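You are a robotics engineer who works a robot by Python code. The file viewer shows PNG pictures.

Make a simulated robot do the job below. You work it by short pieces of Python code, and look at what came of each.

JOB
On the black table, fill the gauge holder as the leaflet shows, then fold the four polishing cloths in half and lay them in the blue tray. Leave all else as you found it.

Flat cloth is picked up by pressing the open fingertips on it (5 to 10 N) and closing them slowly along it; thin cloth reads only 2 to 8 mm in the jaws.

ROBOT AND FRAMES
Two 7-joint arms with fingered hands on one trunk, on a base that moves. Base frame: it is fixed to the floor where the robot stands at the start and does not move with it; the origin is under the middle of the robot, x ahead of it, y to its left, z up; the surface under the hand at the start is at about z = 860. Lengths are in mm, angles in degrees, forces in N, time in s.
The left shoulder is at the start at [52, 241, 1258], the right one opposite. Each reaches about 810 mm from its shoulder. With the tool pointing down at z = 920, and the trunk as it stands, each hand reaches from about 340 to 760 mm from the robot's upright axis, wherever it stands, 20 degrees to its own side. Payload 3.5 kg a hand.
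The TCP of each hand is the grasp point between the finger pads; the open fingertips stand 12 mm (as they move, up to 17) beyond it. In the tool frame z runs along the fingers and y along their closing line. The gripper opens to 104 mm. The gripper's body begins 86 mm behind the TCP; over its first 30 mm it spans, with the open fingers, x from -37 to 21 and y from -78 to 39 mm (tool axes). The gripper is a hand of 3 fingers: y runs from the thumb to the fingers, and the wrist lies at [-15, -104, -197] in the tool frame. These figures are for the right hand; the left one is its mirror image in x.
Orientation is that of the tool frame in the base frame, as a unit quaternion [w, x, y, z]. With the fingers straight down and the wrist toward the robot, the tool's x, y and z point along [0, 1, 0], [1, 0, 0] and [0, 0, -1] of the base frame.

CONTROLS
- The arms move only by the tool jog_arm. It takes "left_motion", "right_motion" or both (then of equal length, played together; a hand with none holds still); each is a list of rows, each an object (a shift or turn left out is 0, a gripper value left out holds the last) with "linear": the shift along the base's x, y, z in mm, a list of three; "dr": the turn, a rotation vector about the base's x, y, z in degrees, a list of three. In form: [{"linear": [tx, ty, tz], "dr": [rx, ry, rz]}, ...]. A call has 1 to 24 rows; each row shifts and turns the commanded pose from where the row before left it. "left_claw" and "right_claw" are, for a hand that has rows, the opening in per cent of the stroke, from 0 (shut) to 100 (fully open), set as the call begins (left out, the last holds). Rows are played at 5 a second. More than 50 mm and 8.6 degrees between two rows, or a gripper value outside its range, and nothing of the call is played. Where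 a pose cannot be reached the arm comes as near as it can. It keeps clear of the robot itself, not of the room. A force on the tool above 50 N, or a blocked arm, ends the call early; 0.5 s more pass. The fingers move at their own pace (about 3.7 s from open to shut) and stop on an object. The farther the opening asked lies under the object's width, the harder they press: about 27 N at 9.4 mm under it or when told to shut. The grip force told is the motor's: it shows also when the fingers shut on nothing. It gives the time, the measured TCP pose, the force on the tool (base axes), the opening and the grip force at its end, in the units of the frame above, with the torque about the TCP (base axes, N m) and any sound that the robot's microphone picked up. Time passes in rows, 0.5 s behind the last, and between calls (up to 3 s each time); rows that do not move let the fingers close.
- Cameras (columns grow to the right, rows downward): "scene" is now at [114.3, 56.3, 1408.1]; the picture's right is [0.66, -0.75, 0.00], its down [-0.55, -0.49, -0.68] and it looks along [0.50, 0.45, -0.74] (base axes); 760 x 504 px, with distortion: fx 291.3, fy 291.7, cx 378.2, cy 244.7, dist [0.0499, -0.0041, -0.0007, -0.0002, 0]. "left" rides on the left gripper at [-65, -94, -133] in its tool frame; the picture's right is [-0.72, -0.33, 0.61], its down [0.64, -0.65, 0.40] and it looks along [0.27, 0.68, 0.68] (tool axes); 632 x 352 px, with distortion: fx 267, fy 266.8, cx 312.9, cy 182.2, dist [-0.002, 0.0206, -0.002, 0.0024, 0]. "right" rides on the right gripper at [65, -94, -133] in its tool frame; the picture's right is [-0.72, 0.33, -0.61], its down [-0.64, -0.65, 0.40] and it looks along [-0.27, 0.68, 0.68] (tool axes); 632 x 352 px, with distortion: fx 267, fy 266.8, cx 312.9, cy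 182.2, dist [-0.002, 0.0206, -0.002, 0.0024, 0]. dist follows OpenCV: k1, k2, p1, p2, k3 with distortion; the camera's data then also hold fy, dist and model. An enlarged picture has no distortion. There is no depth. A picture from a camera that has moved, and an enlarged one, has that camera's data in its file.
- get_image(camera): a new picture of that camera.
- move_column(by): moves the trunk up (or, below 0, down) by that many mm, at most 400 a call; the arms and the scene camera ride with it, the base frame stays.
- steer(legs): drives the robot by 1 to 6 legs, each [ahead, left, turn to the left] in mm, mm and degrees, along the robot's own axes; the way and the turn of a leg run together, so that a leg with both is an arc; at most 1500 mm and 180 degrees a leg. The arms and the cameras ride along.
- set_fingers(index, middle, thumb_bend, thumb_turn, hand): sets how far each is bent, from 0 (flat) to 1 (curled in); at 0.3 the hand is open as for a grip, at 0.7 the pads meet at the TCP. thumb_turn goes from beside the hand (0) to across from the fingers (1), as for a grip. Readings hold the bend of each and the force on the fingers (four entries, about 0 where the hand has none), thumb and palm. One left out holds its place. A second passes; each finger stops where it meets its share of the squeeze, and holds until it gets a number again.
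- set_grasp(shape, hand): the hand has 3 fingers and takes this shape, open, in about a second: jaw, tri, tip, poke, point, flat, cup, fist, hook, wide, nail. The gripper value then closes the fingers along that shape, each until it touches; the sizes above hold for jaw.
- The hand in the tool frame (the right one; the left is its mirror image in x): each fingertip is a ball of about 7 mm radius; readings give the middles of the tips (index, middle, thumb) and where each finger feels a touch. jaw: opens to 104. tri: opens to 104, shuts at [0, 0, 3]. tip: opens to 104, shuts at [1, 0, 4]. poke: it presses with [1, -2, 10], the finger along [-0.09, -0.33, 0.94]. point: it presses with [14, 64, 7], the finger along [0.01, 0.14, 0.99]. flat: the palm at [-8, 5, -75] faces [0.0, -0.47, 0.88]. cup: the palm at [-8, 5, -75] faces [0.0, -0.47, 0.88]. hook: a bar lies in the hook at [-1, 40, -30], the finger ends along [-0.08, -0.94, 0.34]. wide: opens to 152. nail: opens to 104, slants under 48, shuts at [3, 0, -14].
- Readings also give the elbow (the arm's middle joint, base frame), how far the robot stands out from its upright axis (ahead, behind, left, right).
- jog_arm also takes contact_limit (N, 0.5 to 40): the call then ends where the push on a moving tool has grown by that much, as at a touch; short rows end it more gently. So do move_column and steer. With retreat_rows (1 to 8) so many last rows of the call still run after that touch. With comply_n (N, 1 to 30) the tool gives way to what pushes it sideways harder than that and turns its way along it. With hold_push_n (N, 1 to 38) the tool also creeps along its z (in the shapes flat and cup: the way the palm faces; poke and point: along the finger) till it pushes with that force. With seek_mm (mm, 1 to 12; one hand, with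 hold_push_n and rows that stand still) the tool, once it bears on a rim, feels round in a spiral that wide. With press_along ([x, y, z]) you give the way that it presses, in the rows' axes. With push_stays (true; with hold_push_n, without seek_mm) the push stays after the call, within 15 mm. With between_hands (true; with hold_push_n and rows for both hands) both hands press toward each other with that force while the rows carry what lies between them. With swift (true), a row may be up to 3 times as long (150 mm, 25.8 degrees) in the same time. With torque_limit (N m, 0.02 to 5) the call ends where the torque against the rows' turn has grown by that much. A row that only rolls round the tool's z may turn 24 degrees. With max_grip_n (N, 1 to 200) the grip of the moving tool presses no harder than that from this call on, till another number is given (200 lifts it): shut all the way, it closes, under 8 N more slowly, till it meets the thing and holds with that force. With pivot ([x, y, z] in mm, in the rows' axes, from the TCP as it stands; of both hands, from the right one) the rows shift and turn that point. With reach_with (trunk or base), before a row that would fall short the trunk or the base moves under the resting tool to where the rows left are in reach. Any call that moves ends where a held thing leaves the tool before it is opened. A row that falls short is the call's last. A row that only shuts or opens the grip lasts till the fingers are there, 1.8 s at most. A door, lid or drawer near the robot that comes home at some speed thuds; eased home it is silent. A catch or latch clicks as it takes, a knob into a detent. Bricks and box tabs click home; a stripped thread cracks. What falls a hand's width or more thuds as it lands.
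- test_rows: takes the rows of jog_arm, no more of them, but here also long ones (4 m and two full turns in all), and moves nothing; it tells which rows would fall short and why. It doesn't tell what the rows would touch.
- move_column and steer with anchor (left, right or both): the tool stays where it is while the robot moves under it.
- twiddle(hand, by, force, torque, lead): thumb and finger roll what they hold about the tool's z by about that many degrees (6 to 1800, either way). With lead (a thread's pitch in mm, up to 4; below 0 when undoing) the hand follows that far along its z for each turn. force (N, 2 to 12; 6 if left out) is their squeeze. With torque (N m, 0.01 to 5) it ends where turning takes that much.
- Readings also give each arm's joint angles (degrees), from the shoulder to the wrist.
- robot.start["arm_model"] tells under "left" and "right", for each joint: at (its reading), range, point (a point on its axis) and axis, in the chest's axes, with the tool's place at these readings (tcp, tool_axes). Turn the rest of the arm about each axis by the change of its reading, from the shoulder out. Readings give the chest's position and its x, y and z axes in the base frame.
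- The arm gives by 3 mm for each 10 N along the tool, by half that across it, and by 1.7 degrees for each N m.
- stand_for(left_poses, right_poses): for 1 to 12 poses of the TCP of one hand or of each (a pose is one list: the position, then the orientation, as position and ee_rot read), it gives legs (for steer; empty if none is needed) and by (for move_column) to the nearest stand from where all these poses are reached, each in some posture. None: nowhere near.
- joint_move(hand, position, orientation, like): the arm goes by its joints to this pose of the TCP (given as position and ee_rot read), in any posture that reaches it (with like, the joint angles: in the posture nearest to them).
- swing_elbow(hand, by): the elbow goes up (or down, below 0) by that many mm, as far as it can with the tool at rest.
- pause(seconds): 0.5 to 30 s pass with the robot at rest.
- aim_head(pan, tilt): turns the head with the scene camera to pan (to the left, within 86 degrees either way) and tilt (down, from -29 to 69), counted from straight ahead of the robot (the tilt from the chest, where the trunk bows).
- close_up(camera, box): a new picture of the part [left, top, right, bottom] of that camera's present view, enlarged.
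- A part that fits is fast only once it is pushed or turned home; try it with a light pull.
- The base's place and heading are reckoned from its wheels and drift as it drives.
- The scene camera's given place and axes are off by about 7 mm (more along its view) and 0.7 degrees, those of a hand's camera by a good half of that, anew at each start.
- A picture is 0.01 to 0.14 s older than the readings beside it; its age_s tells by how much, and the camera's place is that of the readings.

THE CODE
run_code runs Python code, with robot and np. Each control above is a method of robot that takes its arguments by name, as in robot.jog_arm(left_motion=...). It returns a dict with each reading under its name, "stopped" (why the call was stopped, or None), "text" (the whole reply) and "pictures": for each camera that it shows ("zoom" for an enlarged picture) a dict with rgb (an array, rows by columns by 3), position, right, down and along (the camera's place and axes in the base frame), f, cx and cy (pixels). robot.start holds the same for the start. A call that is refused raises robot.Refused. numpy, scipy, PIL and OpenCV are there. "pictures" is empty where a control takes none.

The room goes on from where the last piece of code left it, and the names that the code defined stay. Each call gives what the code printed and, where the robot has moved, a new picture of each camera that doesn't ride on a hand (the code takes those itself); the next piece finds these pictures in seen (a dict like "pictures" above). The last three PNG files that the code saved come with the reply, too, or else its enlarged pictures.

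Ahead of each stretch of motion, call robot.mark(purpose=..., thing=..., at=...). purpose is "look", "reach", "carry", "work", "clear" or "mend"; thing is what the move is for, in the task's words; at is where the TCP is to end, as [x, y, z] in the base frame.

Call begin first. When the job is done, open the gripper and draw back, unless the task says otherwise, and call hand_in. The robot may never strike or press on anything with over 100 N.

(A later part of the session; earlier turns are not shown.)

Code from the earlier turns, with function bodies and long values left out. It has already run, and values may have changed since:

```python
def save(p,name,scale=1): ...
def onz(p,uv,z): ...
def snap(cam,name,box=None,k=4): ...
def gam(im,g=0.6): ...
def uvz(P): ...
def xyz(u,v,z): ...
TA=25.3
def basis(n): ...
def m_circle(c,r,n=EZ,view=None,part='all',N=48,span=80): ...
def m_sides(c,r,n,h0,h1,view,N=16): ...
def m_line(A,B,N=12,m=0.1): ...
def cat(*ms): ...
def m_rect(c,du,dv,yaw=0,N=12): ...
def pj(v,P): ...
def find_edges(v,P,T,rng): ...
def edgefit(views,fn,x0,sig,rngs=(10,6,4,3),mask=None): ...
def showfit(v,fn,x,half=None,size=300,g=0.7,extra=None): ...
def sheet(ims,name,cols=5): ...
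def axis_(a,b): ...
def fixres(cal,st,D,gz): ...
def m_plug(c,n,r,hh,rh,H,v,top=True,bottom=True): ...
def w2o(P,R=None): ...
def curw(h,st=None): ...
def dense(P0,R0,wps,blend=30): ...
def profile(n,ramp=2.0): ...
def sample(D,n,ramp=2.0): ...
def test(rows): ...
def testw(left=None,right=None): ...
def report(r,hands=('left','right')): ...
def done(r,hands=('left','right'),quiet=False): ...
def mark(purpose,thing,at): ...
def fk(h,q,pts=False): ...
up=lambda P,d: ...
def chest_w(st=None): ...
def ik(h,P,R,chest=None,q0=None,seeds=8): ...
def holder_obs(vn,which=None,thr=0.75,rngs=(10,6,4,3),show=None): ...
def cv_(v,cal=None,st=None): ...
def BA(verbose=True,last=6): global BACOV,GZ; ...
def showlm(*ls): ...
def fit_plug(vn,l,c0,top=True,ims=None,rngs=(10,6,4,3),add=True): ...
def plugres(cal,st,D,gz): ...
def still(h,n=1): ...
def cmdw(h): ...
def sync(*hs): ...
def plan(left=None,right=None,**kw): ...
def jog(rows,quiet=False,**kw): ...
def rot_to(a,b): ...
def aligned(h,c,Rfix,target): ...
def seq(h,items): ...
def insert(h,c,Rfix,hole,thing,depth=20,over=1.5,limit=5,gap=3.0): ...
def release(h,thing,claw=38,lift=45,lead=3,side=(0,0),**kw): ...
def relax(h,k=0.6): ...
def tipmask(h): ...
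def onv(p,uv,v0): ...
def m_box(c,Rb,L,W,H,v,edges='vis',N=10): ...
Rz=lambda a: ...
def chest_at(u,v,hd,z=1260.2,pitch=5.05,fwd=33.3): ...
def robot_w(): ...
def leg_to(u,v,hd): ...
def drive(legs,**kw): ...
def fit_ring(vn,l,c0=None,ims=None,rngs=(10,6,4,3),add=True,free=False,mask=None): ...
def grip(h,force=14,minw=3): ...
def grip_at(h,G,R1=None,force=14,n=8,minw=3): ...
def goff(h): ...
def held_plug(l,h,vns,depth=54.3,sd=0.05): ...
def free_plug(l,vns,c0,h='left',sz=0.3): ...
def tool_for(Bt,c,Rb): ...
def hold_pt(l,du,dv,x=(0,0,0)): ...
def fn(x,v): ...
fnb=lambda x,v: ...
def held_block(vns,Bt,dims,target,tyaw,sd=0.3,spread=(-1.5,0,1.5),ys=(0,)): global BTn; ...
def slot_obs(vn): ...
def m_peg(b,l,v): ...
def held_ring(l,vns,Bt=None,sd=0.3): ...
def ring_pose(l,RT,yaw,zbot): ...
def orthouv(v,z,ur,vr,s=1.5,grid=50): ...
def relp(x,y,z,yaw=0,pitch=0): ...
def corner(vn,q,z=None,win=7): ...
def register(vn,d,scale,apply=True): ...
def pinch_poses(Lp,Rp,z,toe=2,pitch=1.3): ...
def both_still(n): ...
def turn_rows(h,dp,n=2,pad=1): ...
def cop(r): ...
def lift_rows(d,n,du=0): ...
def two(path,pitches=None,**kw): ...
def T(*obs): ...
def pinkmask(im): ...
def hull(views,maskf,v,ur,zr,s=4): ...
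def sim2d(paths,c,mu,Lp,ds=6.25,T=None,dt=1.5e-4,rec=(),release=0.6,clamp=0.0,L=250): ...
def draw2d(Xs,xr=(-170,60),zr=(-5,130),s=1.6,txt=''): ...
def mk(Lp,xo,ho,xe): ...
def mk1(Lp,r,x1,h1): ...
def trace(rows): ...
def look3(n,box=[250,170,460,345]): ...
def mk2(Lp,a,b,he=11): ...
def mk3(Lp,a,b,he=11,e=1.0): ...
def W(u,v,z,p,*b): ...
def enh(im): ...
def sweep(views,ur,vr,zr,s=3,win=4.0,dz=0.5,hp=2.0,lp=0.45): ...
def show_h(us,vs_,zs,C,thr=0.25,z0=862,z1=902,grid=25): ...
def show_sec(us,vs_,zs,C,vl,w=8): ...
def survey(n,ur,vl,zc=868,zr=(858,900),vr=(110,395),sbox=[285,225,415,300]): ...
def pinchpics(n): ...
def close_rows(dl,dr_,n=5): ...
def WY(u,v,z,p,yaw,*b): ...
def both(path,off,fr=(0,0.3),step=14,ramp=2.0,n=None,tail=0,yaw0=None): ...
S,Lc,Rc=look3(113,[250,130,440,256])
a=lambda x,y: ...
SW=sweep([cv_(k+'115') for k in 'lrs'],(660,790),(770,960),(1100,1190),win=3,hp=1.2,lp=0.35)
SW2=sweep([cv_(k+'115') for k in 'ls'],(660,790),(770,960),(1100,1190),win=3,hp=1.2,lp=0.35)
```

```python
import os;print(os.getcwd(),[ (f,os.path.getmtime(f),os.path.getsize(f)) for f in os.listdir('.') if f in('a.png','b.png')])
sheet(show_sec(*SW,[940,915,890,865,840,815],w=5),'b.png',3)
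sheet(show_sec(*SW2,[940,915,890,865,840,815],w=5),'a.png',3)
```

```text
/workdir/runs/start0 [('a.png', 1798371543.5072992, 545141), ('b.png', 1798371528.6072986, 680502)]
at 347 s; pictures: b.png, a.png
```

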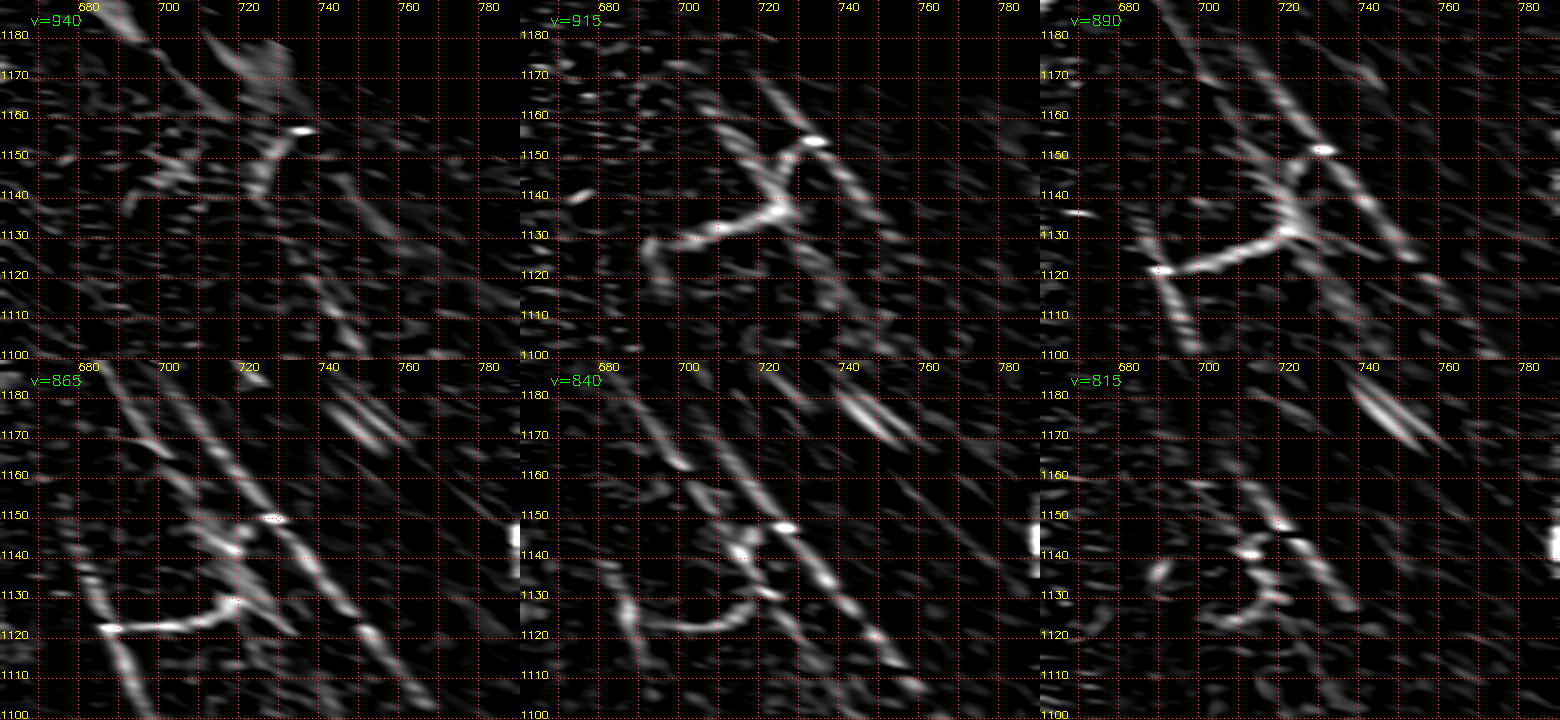

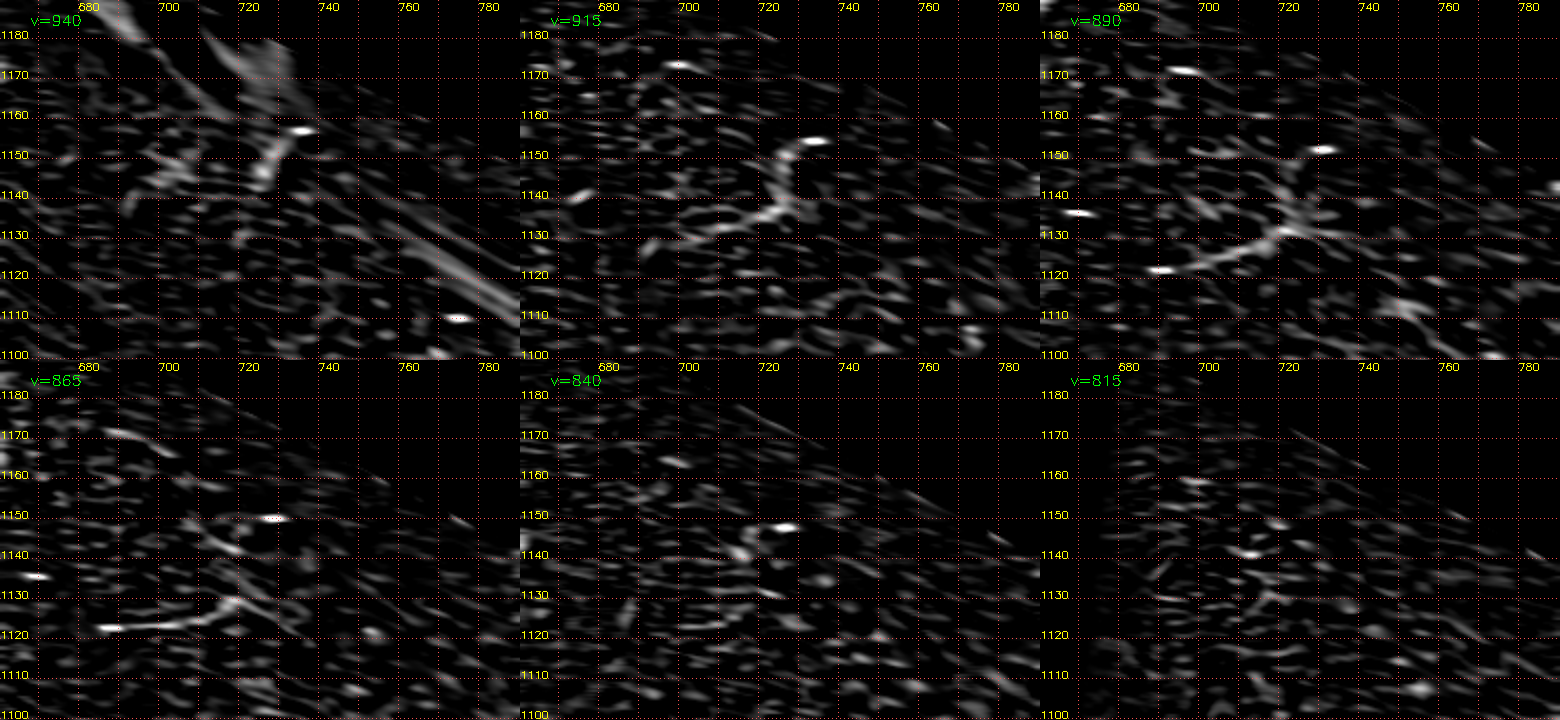

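```python
print(robot_w()[1]-TA,uvz(robot_w()[0]))
tot=leg_to(222,253,0);print(tot)
l1=leg_to(142,590,robot_w()[1]-TA)
l2=[round(tot[0]-l1[0],1),round(tot[1]-l1[1],1),tot[2]];print(l1,l2)
mark('carry','white polishing cloth',xyz(802,356,1165))
r=drive([l1,l2])
robot.get_image(camera='scene')
snap('scene','s116',None,2);save(cv_('s116'),'a.png',1)
```

```text
-0.6823260844331607 [137.6 854.8   0. ]
[88.0, -601.3, 0.7]
[7.6, -264.7, 0.0] [80.4, -336.6, 0.7]
t 350.7 stopped: None
  left P [ 570.8  671.7 1164.5] uvz [ 803.1  363.3 1164.5] yaw/pitch/roll [26.6  3.1 -0.1] F [-0.6, -0.9, -0.1] w 0.0 grip 19.5 ff [0.0, 0.0, 0.0, 0.1, 0.0, 0.0]
     q [84.6, 22.4, -56.2, 93.1, 44.1, -98.6, 53.4] elbow [253.0, 769.0, 1221.0]
  right P [ 655.2  499.2 1147.3] uvz [ 805.7  171.3 1147.3] yaw/pitch/roll [26.5  2.6 -0. ] F [-0.7, 0.1, -0.4] w 4.9 grip 14.6 ff [0.0, 0.0, 0.1, 0.0, 0.0, 0.0]
     q [93.6, 23.2, -72.5, 91.2, 53.0, -89.2, 61.8] elbow [545.0, 169.0, 1259.0]
robot uv [222.3 245.1   0. ] heading 0.3 chest [123.0, 335.9, 1259.8]
at 352 s; pictures: scene, a.png
```

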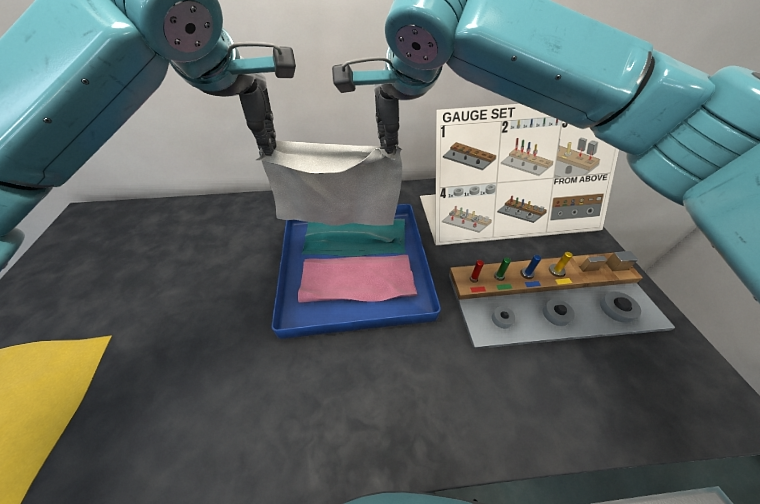

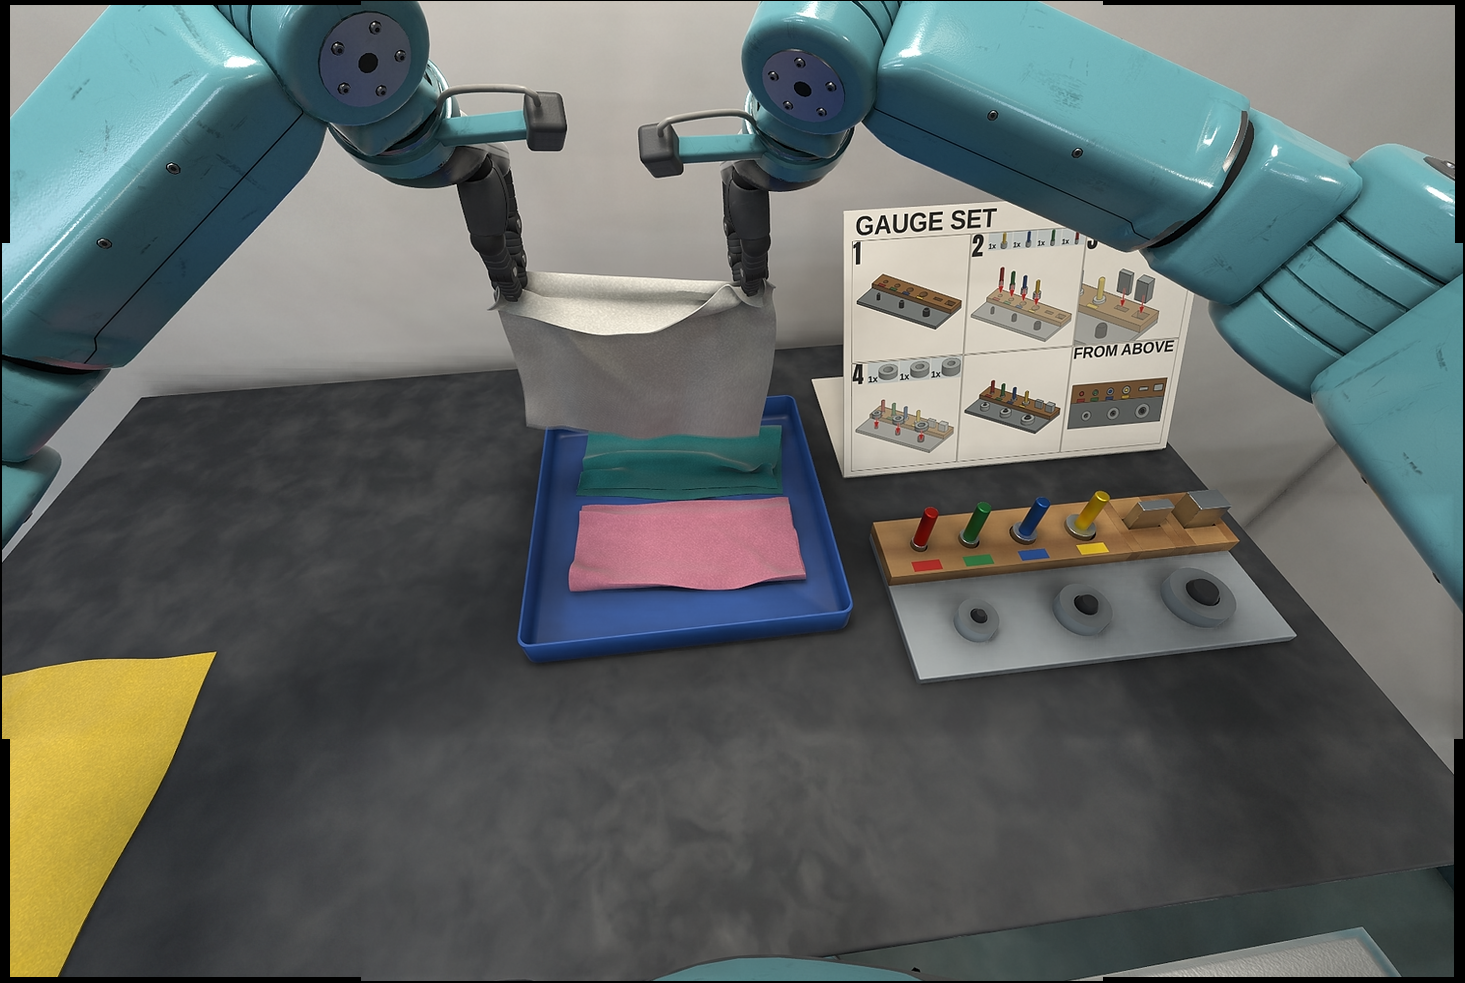

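```python
register('s116',{'tabBL':(141,397),'yBR':(216,652),'leafFL':(845,477),'foot':(811,379)},1)
sync();print(uvz(curw('left')[0]),uvz(curw('right')[0]),uvz(robot_w()[0]),robot_w()[1]-TA)
S,Lc,Rc=look3(117,[250,130,450,345])
```

```text
stand 9 [2.25, -3.12, 0.22] -> [-0.6, 0.43, 0.23] {'tabBL': [-0.2, 1.1], 'yBR': [0.2, 0.0], 'leafFL': [0.4, -0.7], 'foot': [-0.3, -0.2]}
[ 802.   367.8 1164.5] [ 804.6  175.9 1147.3] [221.3 249.5   0. ] 0.3274858625186603
at 352 s; pictures: a.png, b.png, c.png
```

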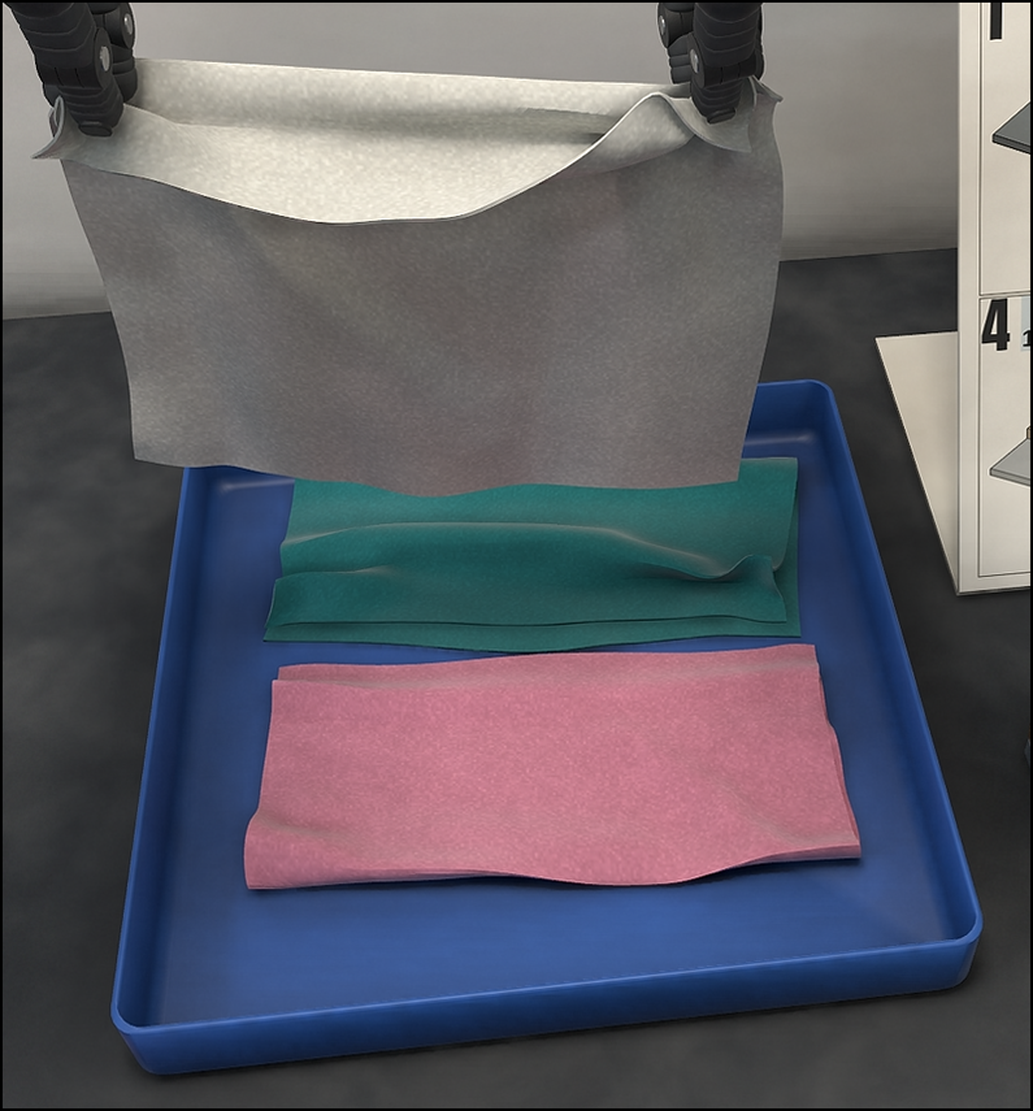

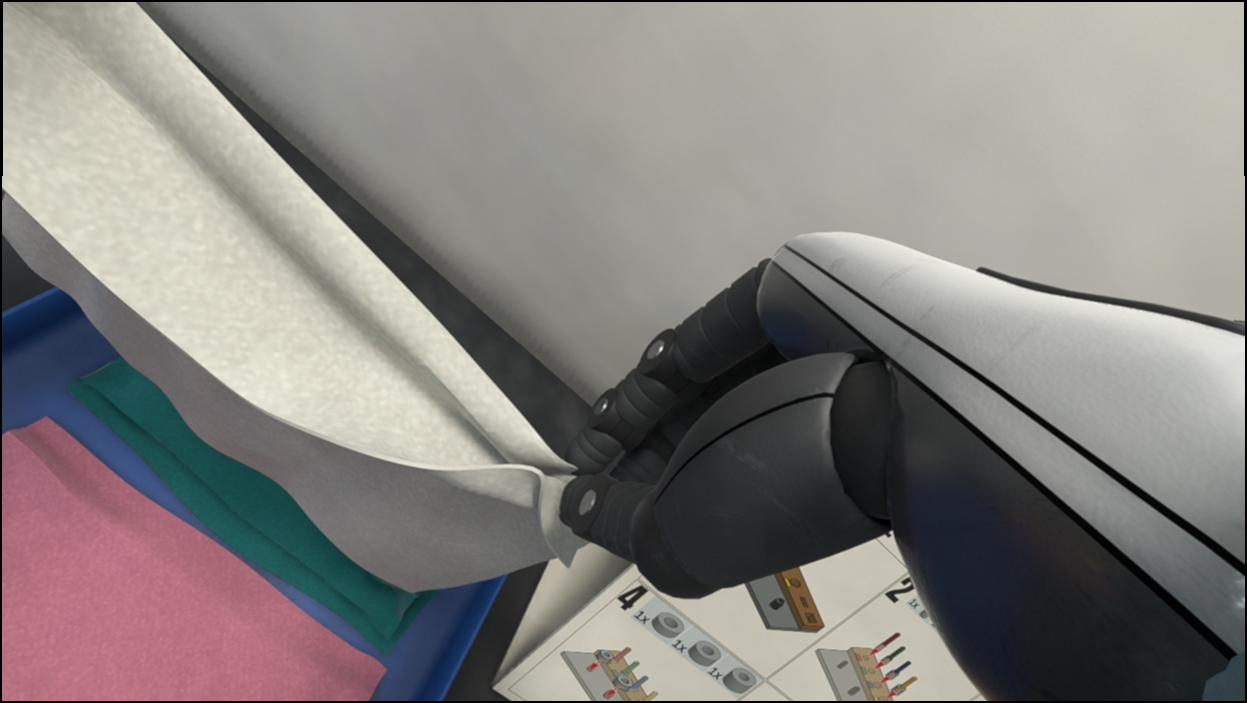

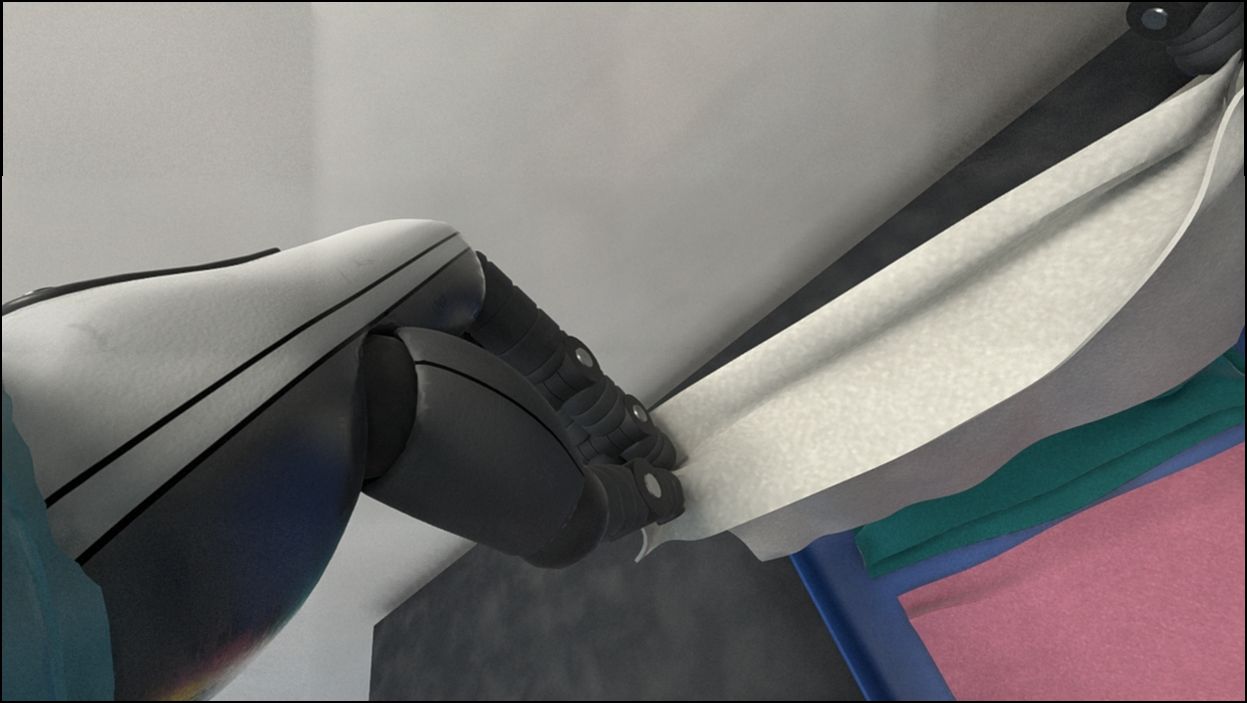

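```python
for k,q in dict(tealL=(263,640),tealM=(540,651),tealR=(800,637),tealTopL=(270,623),tealTopR=(785,621),pinkL=(280,666),pinkM=(560,655),pinkR=(812,645),tealFarR=(797,458)).items():
    print(k,uvz(onz(S,np.array(a(*q)),866)).round(0))
print('BL',T((S,a(135,459)),(Lc,(762,560))))
print('BR',T((S,a(737,481)),(Rc,(414,591))))
print('Bmid',T((S,a(430,497)),(Rc,(200,440))))
```

```text
tealL [826. 378. 866.]
tealM [803. 251. 866.]
tealR [796. 132. 866.]
tealTopL [836. 375. 866.]
tealTopR [806. 137. 866.]
pinkL [809. 370. 866.]
pinkM [799. 243. 866.]
pinkR [791. 127. 866.]
tealFarR [914. 112. 866.]
BL (array([832.4, 407.3, 978.3]), [0.2, 0.2])
BR (array([809.5, 160.9, 957.5]), [1.1, 1.1])
Bmid (array([811.5, 290.2, 962.1]), [0.3, 0.3])
at 352 s; pictures: none, as the robot has not moved
```

```python
rows=both([(796,357,1090,3,20),(811,356,1062,3,15),(841,356,1035,3,25),(922,356,952,4)],(3,-192,0),fr=(0,0.3),step=14,ramp=3)
trace(rows);print(len(rows['left_motion']),test(rows))
```

```text
[(802, 1161, 3, -17, 193), (801, 1153, 3, -16, 193), (800, 1141, 3, -13, 192), (799, 1127, 3, -9, 192), (798, 1114, 3, -5, 192), (797, 1101, 3, -2, 192), (799, 1088, 3, 0, 192), (804, 1076, 3, 0, 192), (811, 1065, 3, 0, 192), (819, 1055, 3, 0, 192), (829, 1046, 3, 0, 192), (839, 1036, 3, 0, 192), (849, 1027, 3, 0, 192), (858, 1017, 3, 0, 192), (868, 1008, 3, 0, 192), (877, 998, 3, 0, 192), (886, 989, 3, 0, 192), (896, 979, 3, 0, 192), (905, 969, 3, 0, 192), (914, 960, 3, 0, 192), (919, 955, 3, 0, 192), (922, 952, 3, 0, 192)]
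22 every row is in reach
at 352 s; pictures: scene
```

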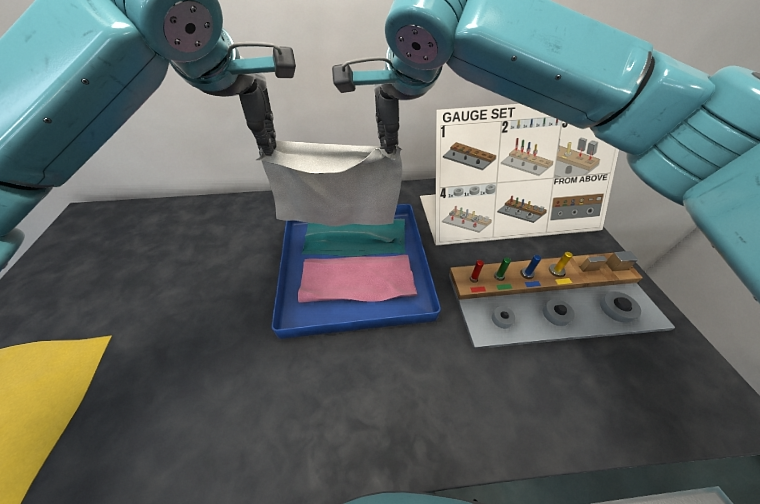

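```python
rows=both([(789,357,1090,3,20),(805,356,1062,3,15),(836,356,1035,3,25),(918,356,952,4)],(3,-192,0),fr=(0,0.3),step=14,ramp=3)
mark('work','white polishing cloth',xyz(918,356,952))
r=jog(rows)
S,Lc,Rc=look3(118,[270,170,450,320])
```

```text
t 357.2 stopped: None
  left P [677.9 713.9 952.4] uvz [918.  355.7 952.4] yaw/pitch/roll [25.3  3.9 -0.2] F [0.0, -0.8, 0.7] w 0.0 grip 20.3 ff [0.0, 0.0, 0.1, 0.0, 0.0, 0.1]
     q [72.7, 7.0, -64.0, 47.1, 32.7, -57.5, 41.7] elbow [288.0, 695.0, 1154.0]
  right P [762.2 542.  951.7] uvz [920.7 164.3 951.7] yaw/pitch/roll [25.5  4.1  0. ] F [-0.3, 0.6, 0.3] w 4.9 grip 15.0 ff [0.0, 0.0, 0.0, 0.1, 0.0, 0.0]
     q [78.2, 8.1, -78.6, 46.3, 42.2, -54.3, 48.7] elbow [514.0, 241.0, 1176.0]
  extra {"left joints allow a turn about the tool's z of": [40.0, -30.0], "right joints allow a turn about the tool's z of": [30.0, -30.0]}
at 357 s; pictures: scene, a.png, b.png, c.png
```

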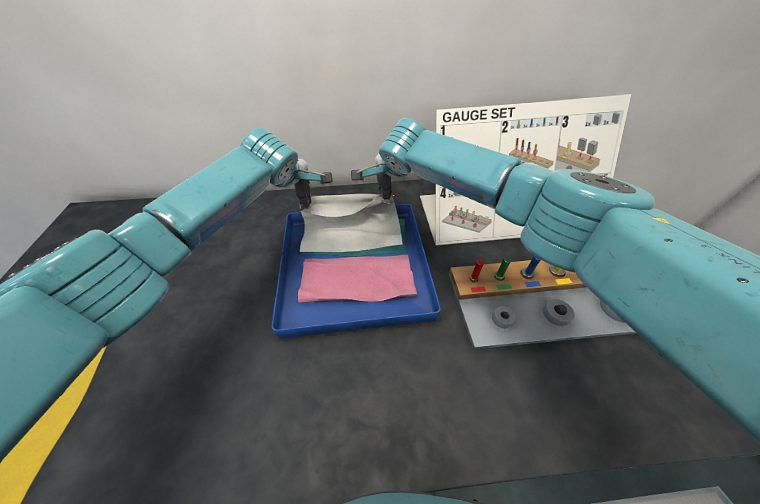

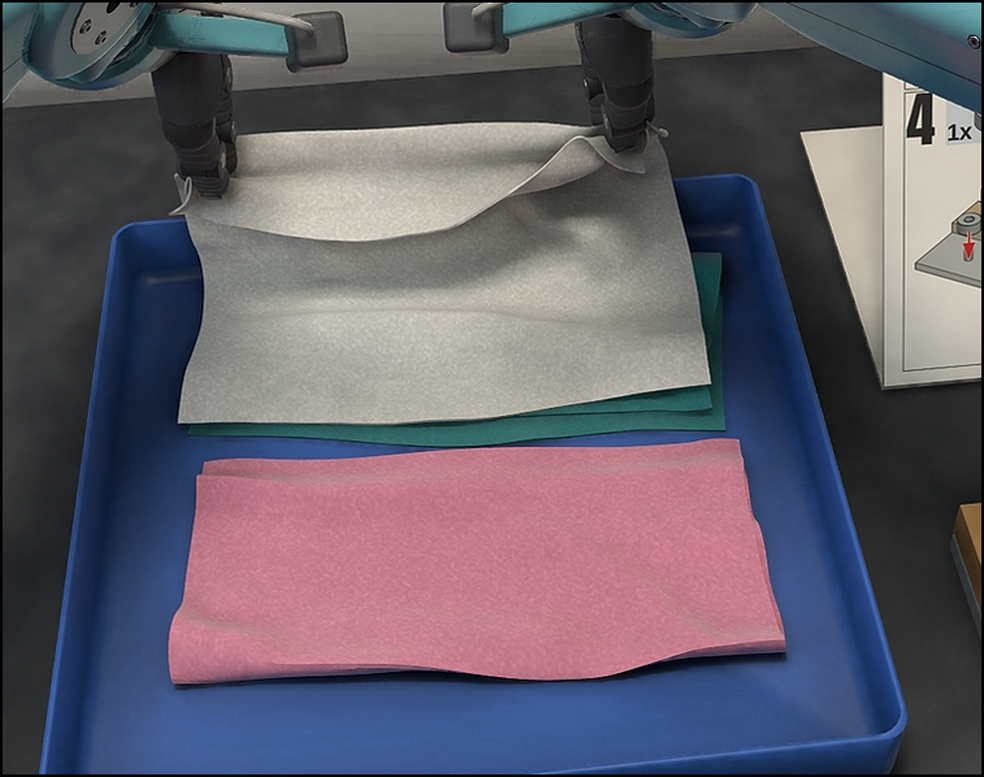

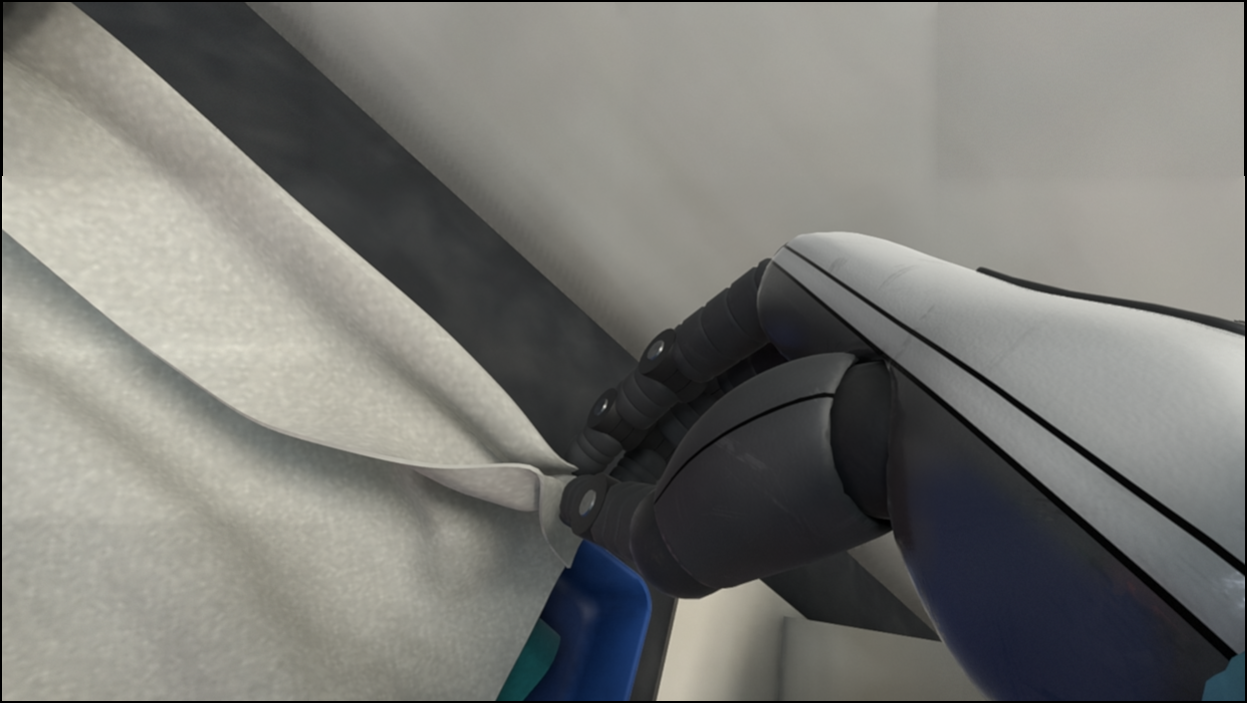

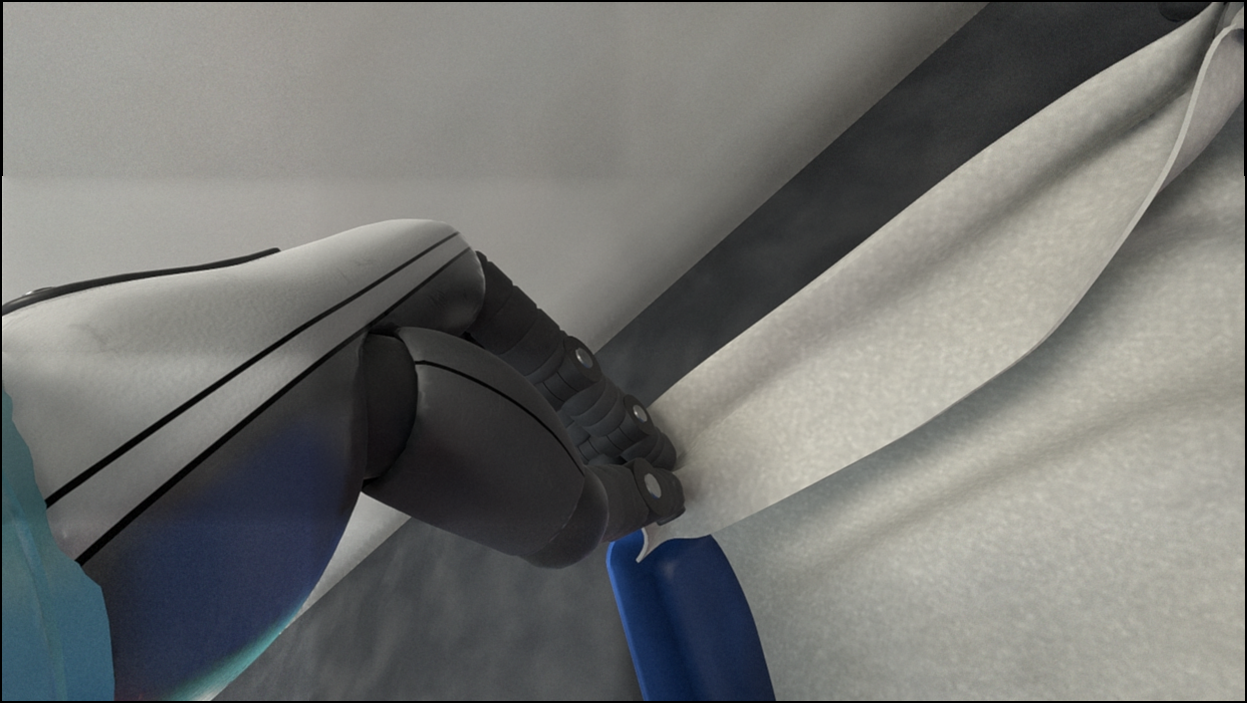

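```python
for k,q in dict(BL=(178,423),M1=(320,424),M=(430,422),M2=(570,402),BR=(710,384),tealL=(188,435),tealR=(725,429)).items():
    print(k,uvz(onz(S,np.array(a(*q)),870)).round(0))
print('TL',T((S,a(169,213)),(Lc,(639,560))))
print('TR',T((S,a(644,172)),(Rc,(570,567))))
snap('right','r119',[0,0,330,352],4);snap('left','l119',[290,0,632,352],4);snap('scene','s119',[285,180,415,265],6)
SW=sweep([cv_(k+'119') for k in 'lrs'],(800,970),(135,390),(858,965),win=3,hp=1.2,lp=0.35,dz=0.75)
sheet(show_sec(*SW,[340,300,260,220,185,155],w=6),'b.png',2)
```

```text
BL [830. 382. 870.]
M1 [821. 317. 870.]
M [815. 266. 870.]
M2 [819. 201. 870.]
BR [822. 134. 870.]
tealL [822. 377. 870.]
tealR [794. 132. 870.]
TL (array([900.3, 375.9, 935.6]), [0.2, 0.2])
TR (array([900.3, 155. , 936.4]), [0.5, 0.5])
at 357 s; pictures: b.png
```

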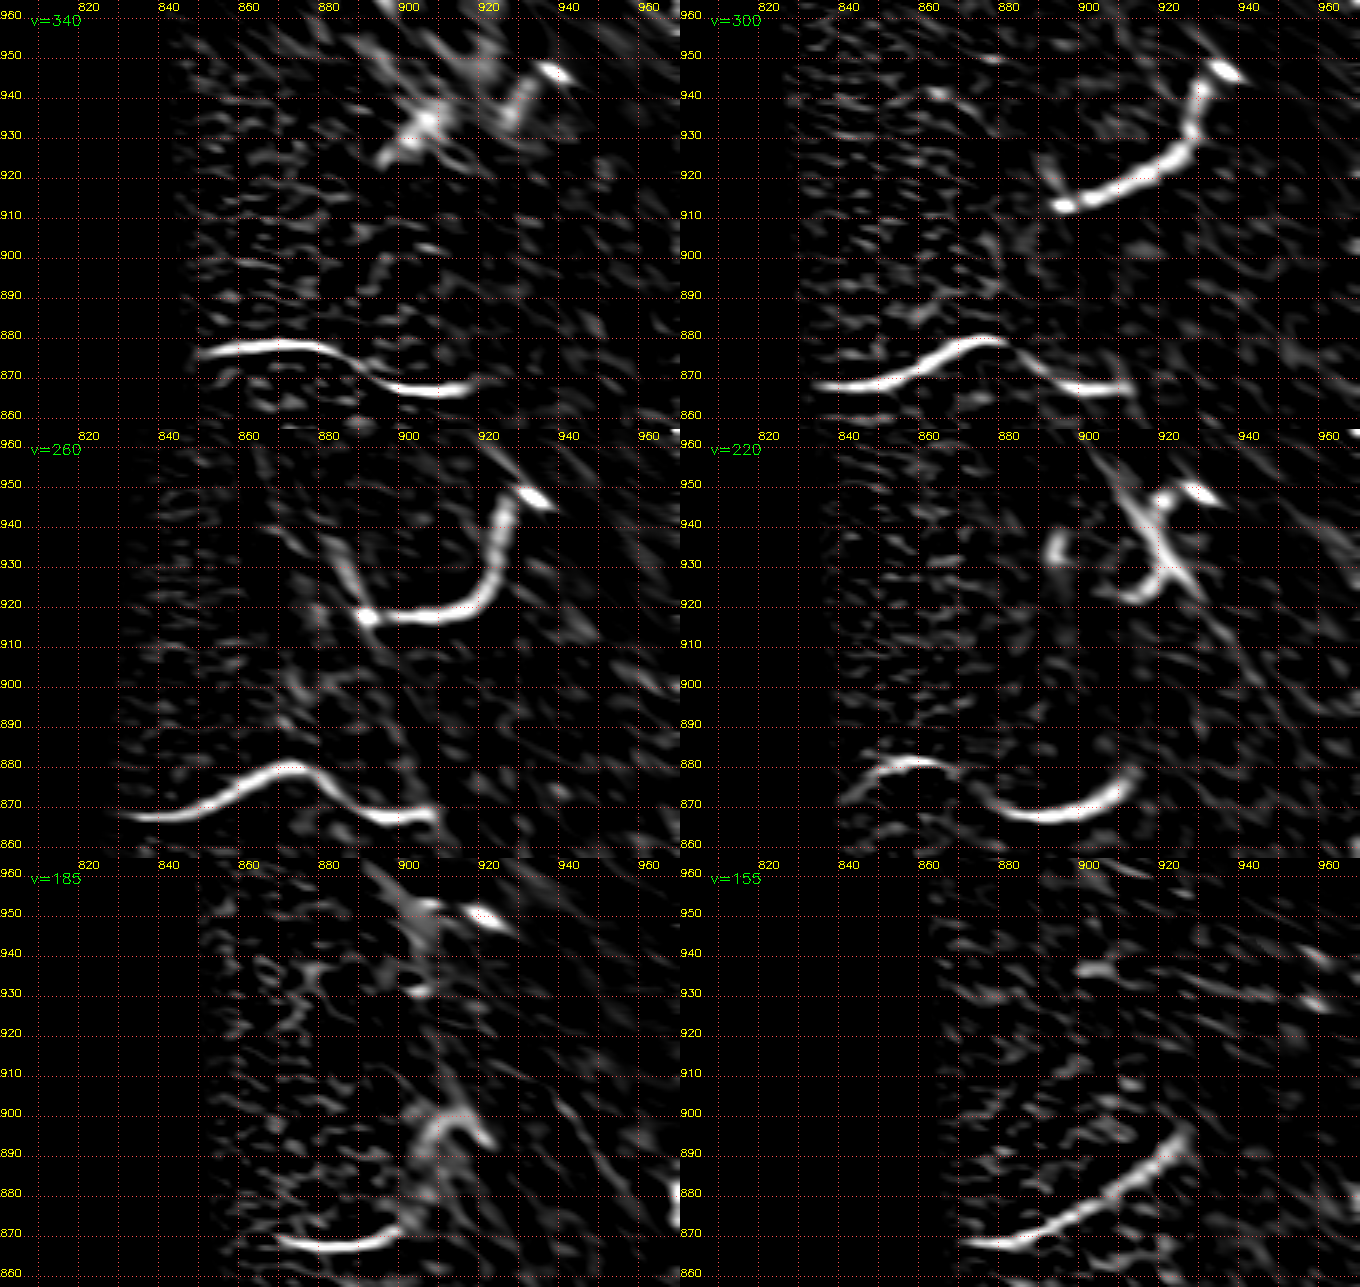

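```python
rows=both([(888,357,937,-2,15),(859,357,918,-6,8),(848,357,908,-5,5),(852,357,893,-3)],(-6,-194,2),fr=(0,0.6),step=9,ramp=2.5)
trace(rows);print(len(rows['left_motion']),test(rows))
mark('work','white polishing cloth',xyz(852,357,893))
r=jog(rows)
S,Lc,Rc=look3(120,[270,170,450,320])
```

```text
[(916, 951, 3, 0, 192), (911, 948, 3, 0, 192), (904, 945, 1, 0, 192), (896, 941, 0, 1, 193), (889, 937, -2, 1, 193), (882, 933, -4, 2, 194), (875, 929, -5, 2, 194), (868, 924, -6, 2, 194), (861, 920, -6, 2, 194), (855, 914, -6, 2, 194), (850, 909, -6, 2, 194), (850, 901, -6, 2, 194), (851, 895, -6, 2, 194), (852, 893, -6, 2, 194)]
14 every row is in reach
t 360.5 stopped: None
  left P [617.7 686.6 892.6] uvz [851.8 356.8 892.6] yaw/pitch/roll [25.2 -3.1 -0.3] F [-0.3, -0.9, 1.2] w 0.0 grip 19.8 ff [0.0, 0.0, 0.0, 0.0, 0.1, 0.0]
     q [64.8, 13.5, -66.5, 61.9, 32.9, -64.1, 47.8] elbow [255.0, 717.0, 1117.0]
  right P [695.1 508.6 894.6] uvz [845.8 162.8 894.6] yaw/pitch/roll [25.4 -3.   0.2] F [-0.5, 0.4, 0.3] w 4.9 grip 15.0 ff [0.1, 0.0, 0.0, 0.1, 0.0, 0.0]
     q [71.7, 16.5, -81.3, 65.3, 40.3, -61.7, 58.2] elbow [518.0, 195.0, 1144.0]
  extra {"left joints allow a turn about the tool's z of": [60.0, -50.0], "right joints allow a turn about the tool's z of": [50.0, -60.0]}
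at 361 s; pictures: scene, a.png, b.png, c.png
```

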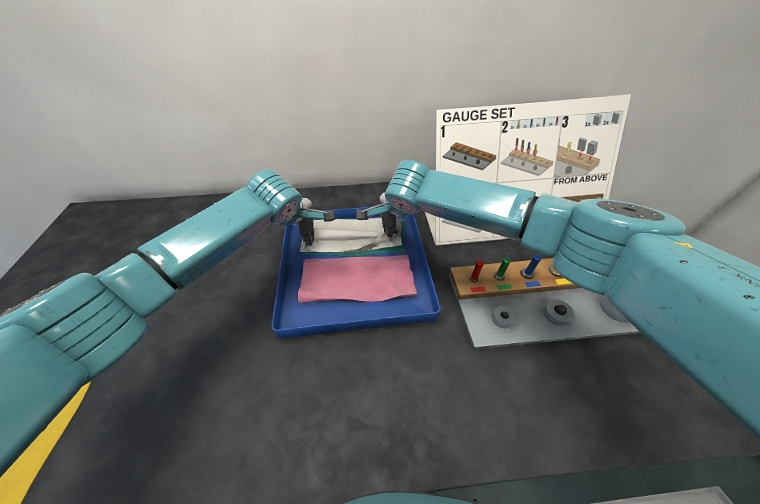

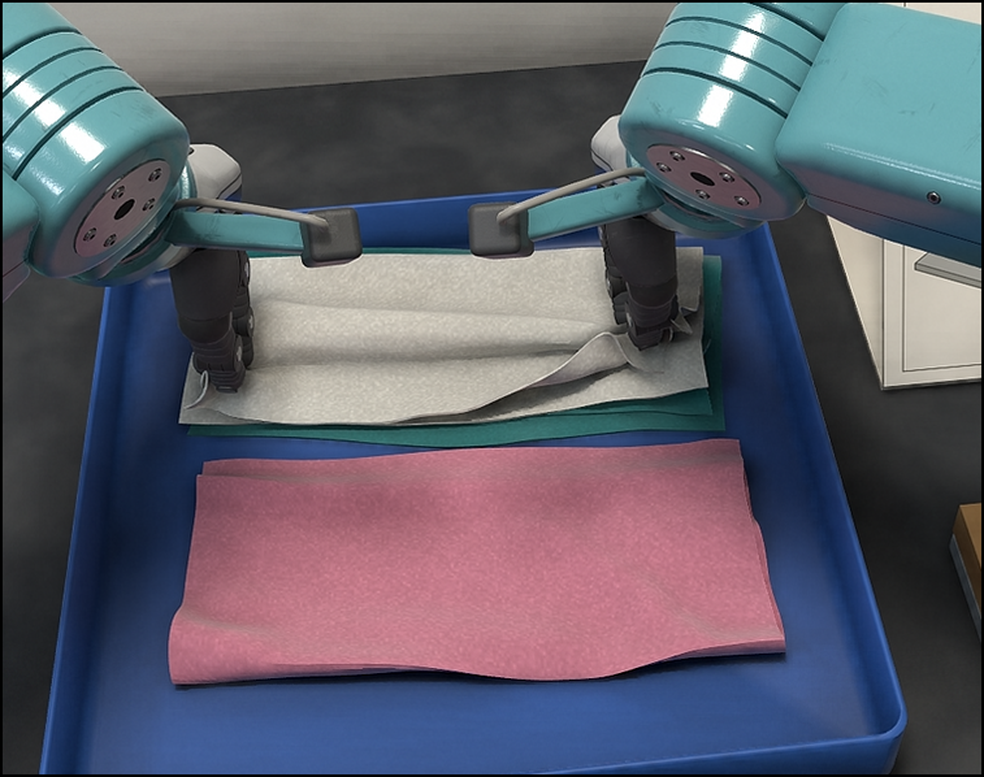

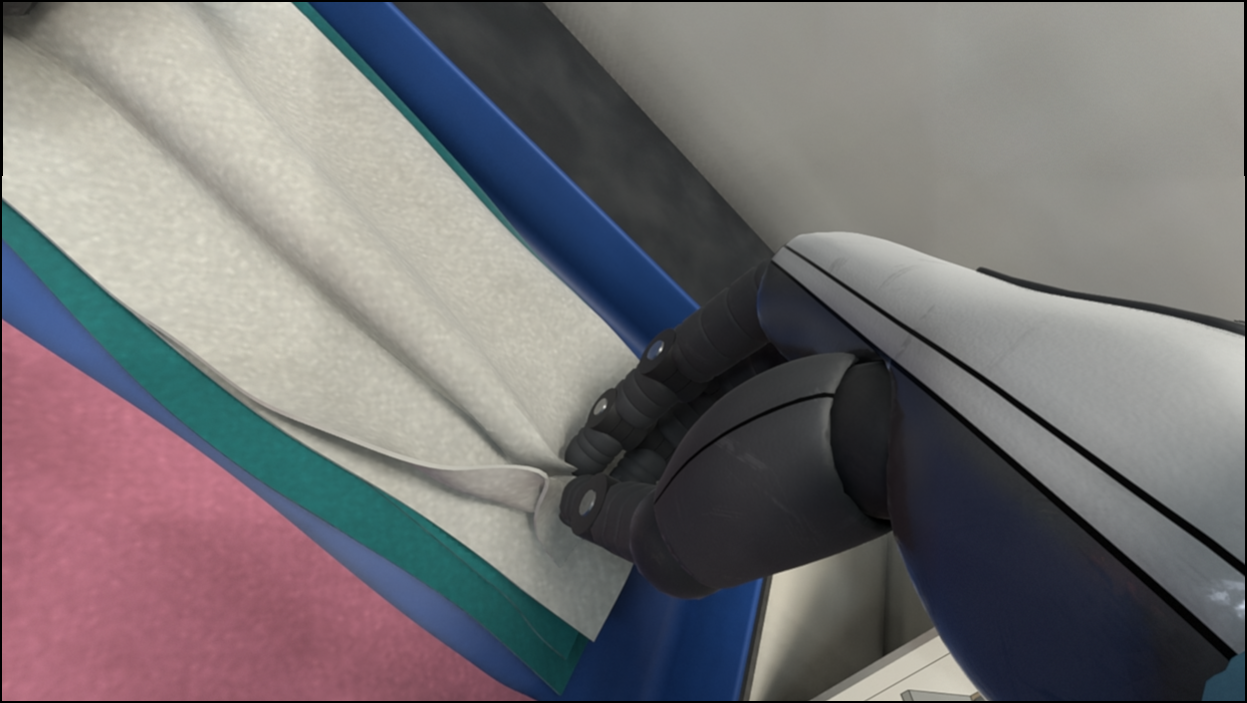

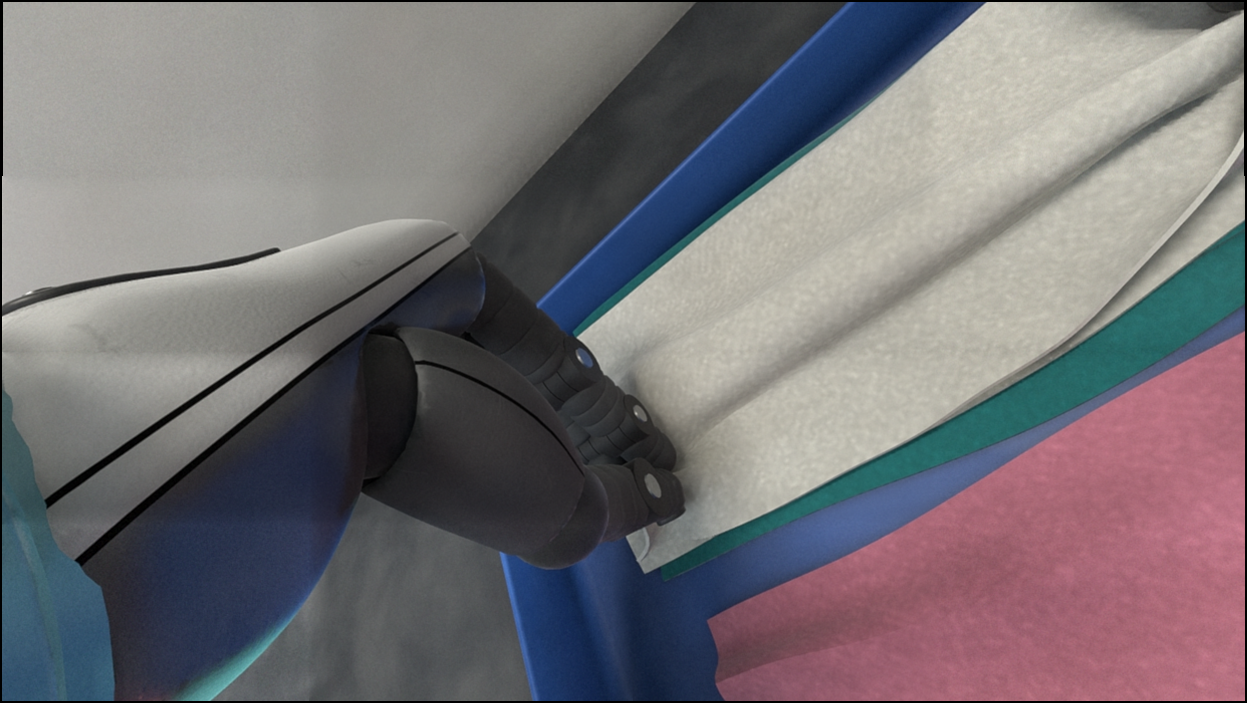

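```python
pl,pr=uvz(cmdw('left')[0]),uvz(cmdw('right')[0])
rows=plan([W(pl[0],pl[1],pl[2]+25,-2,10),W(pl[0]-12,pl[1]+2,955,0)],[W(pr[0],pr[1],pr[2]+25,-2,10),W(pr[0]-10,pr[1]-3,955,0)],step=12,ramp=2,lead=4)
print(len(rows['left_motion']))
mark('clear','white polishing cloth',xyz(pl[0]-12,pl[1]+2,955))
r=jog(rows,left_claw=22,right_claw=22)
S,Lc,Rc=look3(121,[270,170,450,320])
```

```text
11
t 364.2 stopped: None
  left P [606.3 683.3 954.7] uvz [840.1 358.6 954.7] yaw/pitch/roll [25.1  0.1 -0.4] F [-0.5, -0.4, -0.1] w 24.1 grip 0.2 ff [0.1, 0.0, 0.0, 0.0, 0.0, 0.0]
     q [66.5, 18.9, -64.3, 76.8, 31.9, -73.0, 51.4] elbow [242.0, 742.0, 1128.9]
  right P [687.5 501.7 955.4] uvz [835.9 159.8 955.4] yaw/pitch/roll [25.4 -0.1  0.2] F [0.5, -0.1, 0.0] w 22.3 grip 0.0 ff [0.0, 0.0, 0.0, 0.0, 0.1, 0.0]
     q [76.0, 22.0, -80.5, 78.6, 40.3, -69.0, 62.5] elbow [531.0, 170.0, 1168.0]
  extra {"left joints allow a turn about the tool's z of": [80.0, -70.0], "right joints allow a turn about the tool's z of": [70.0, -80.0]}
at 364 s; pictures: scene, a.png, b.png, c.png
```

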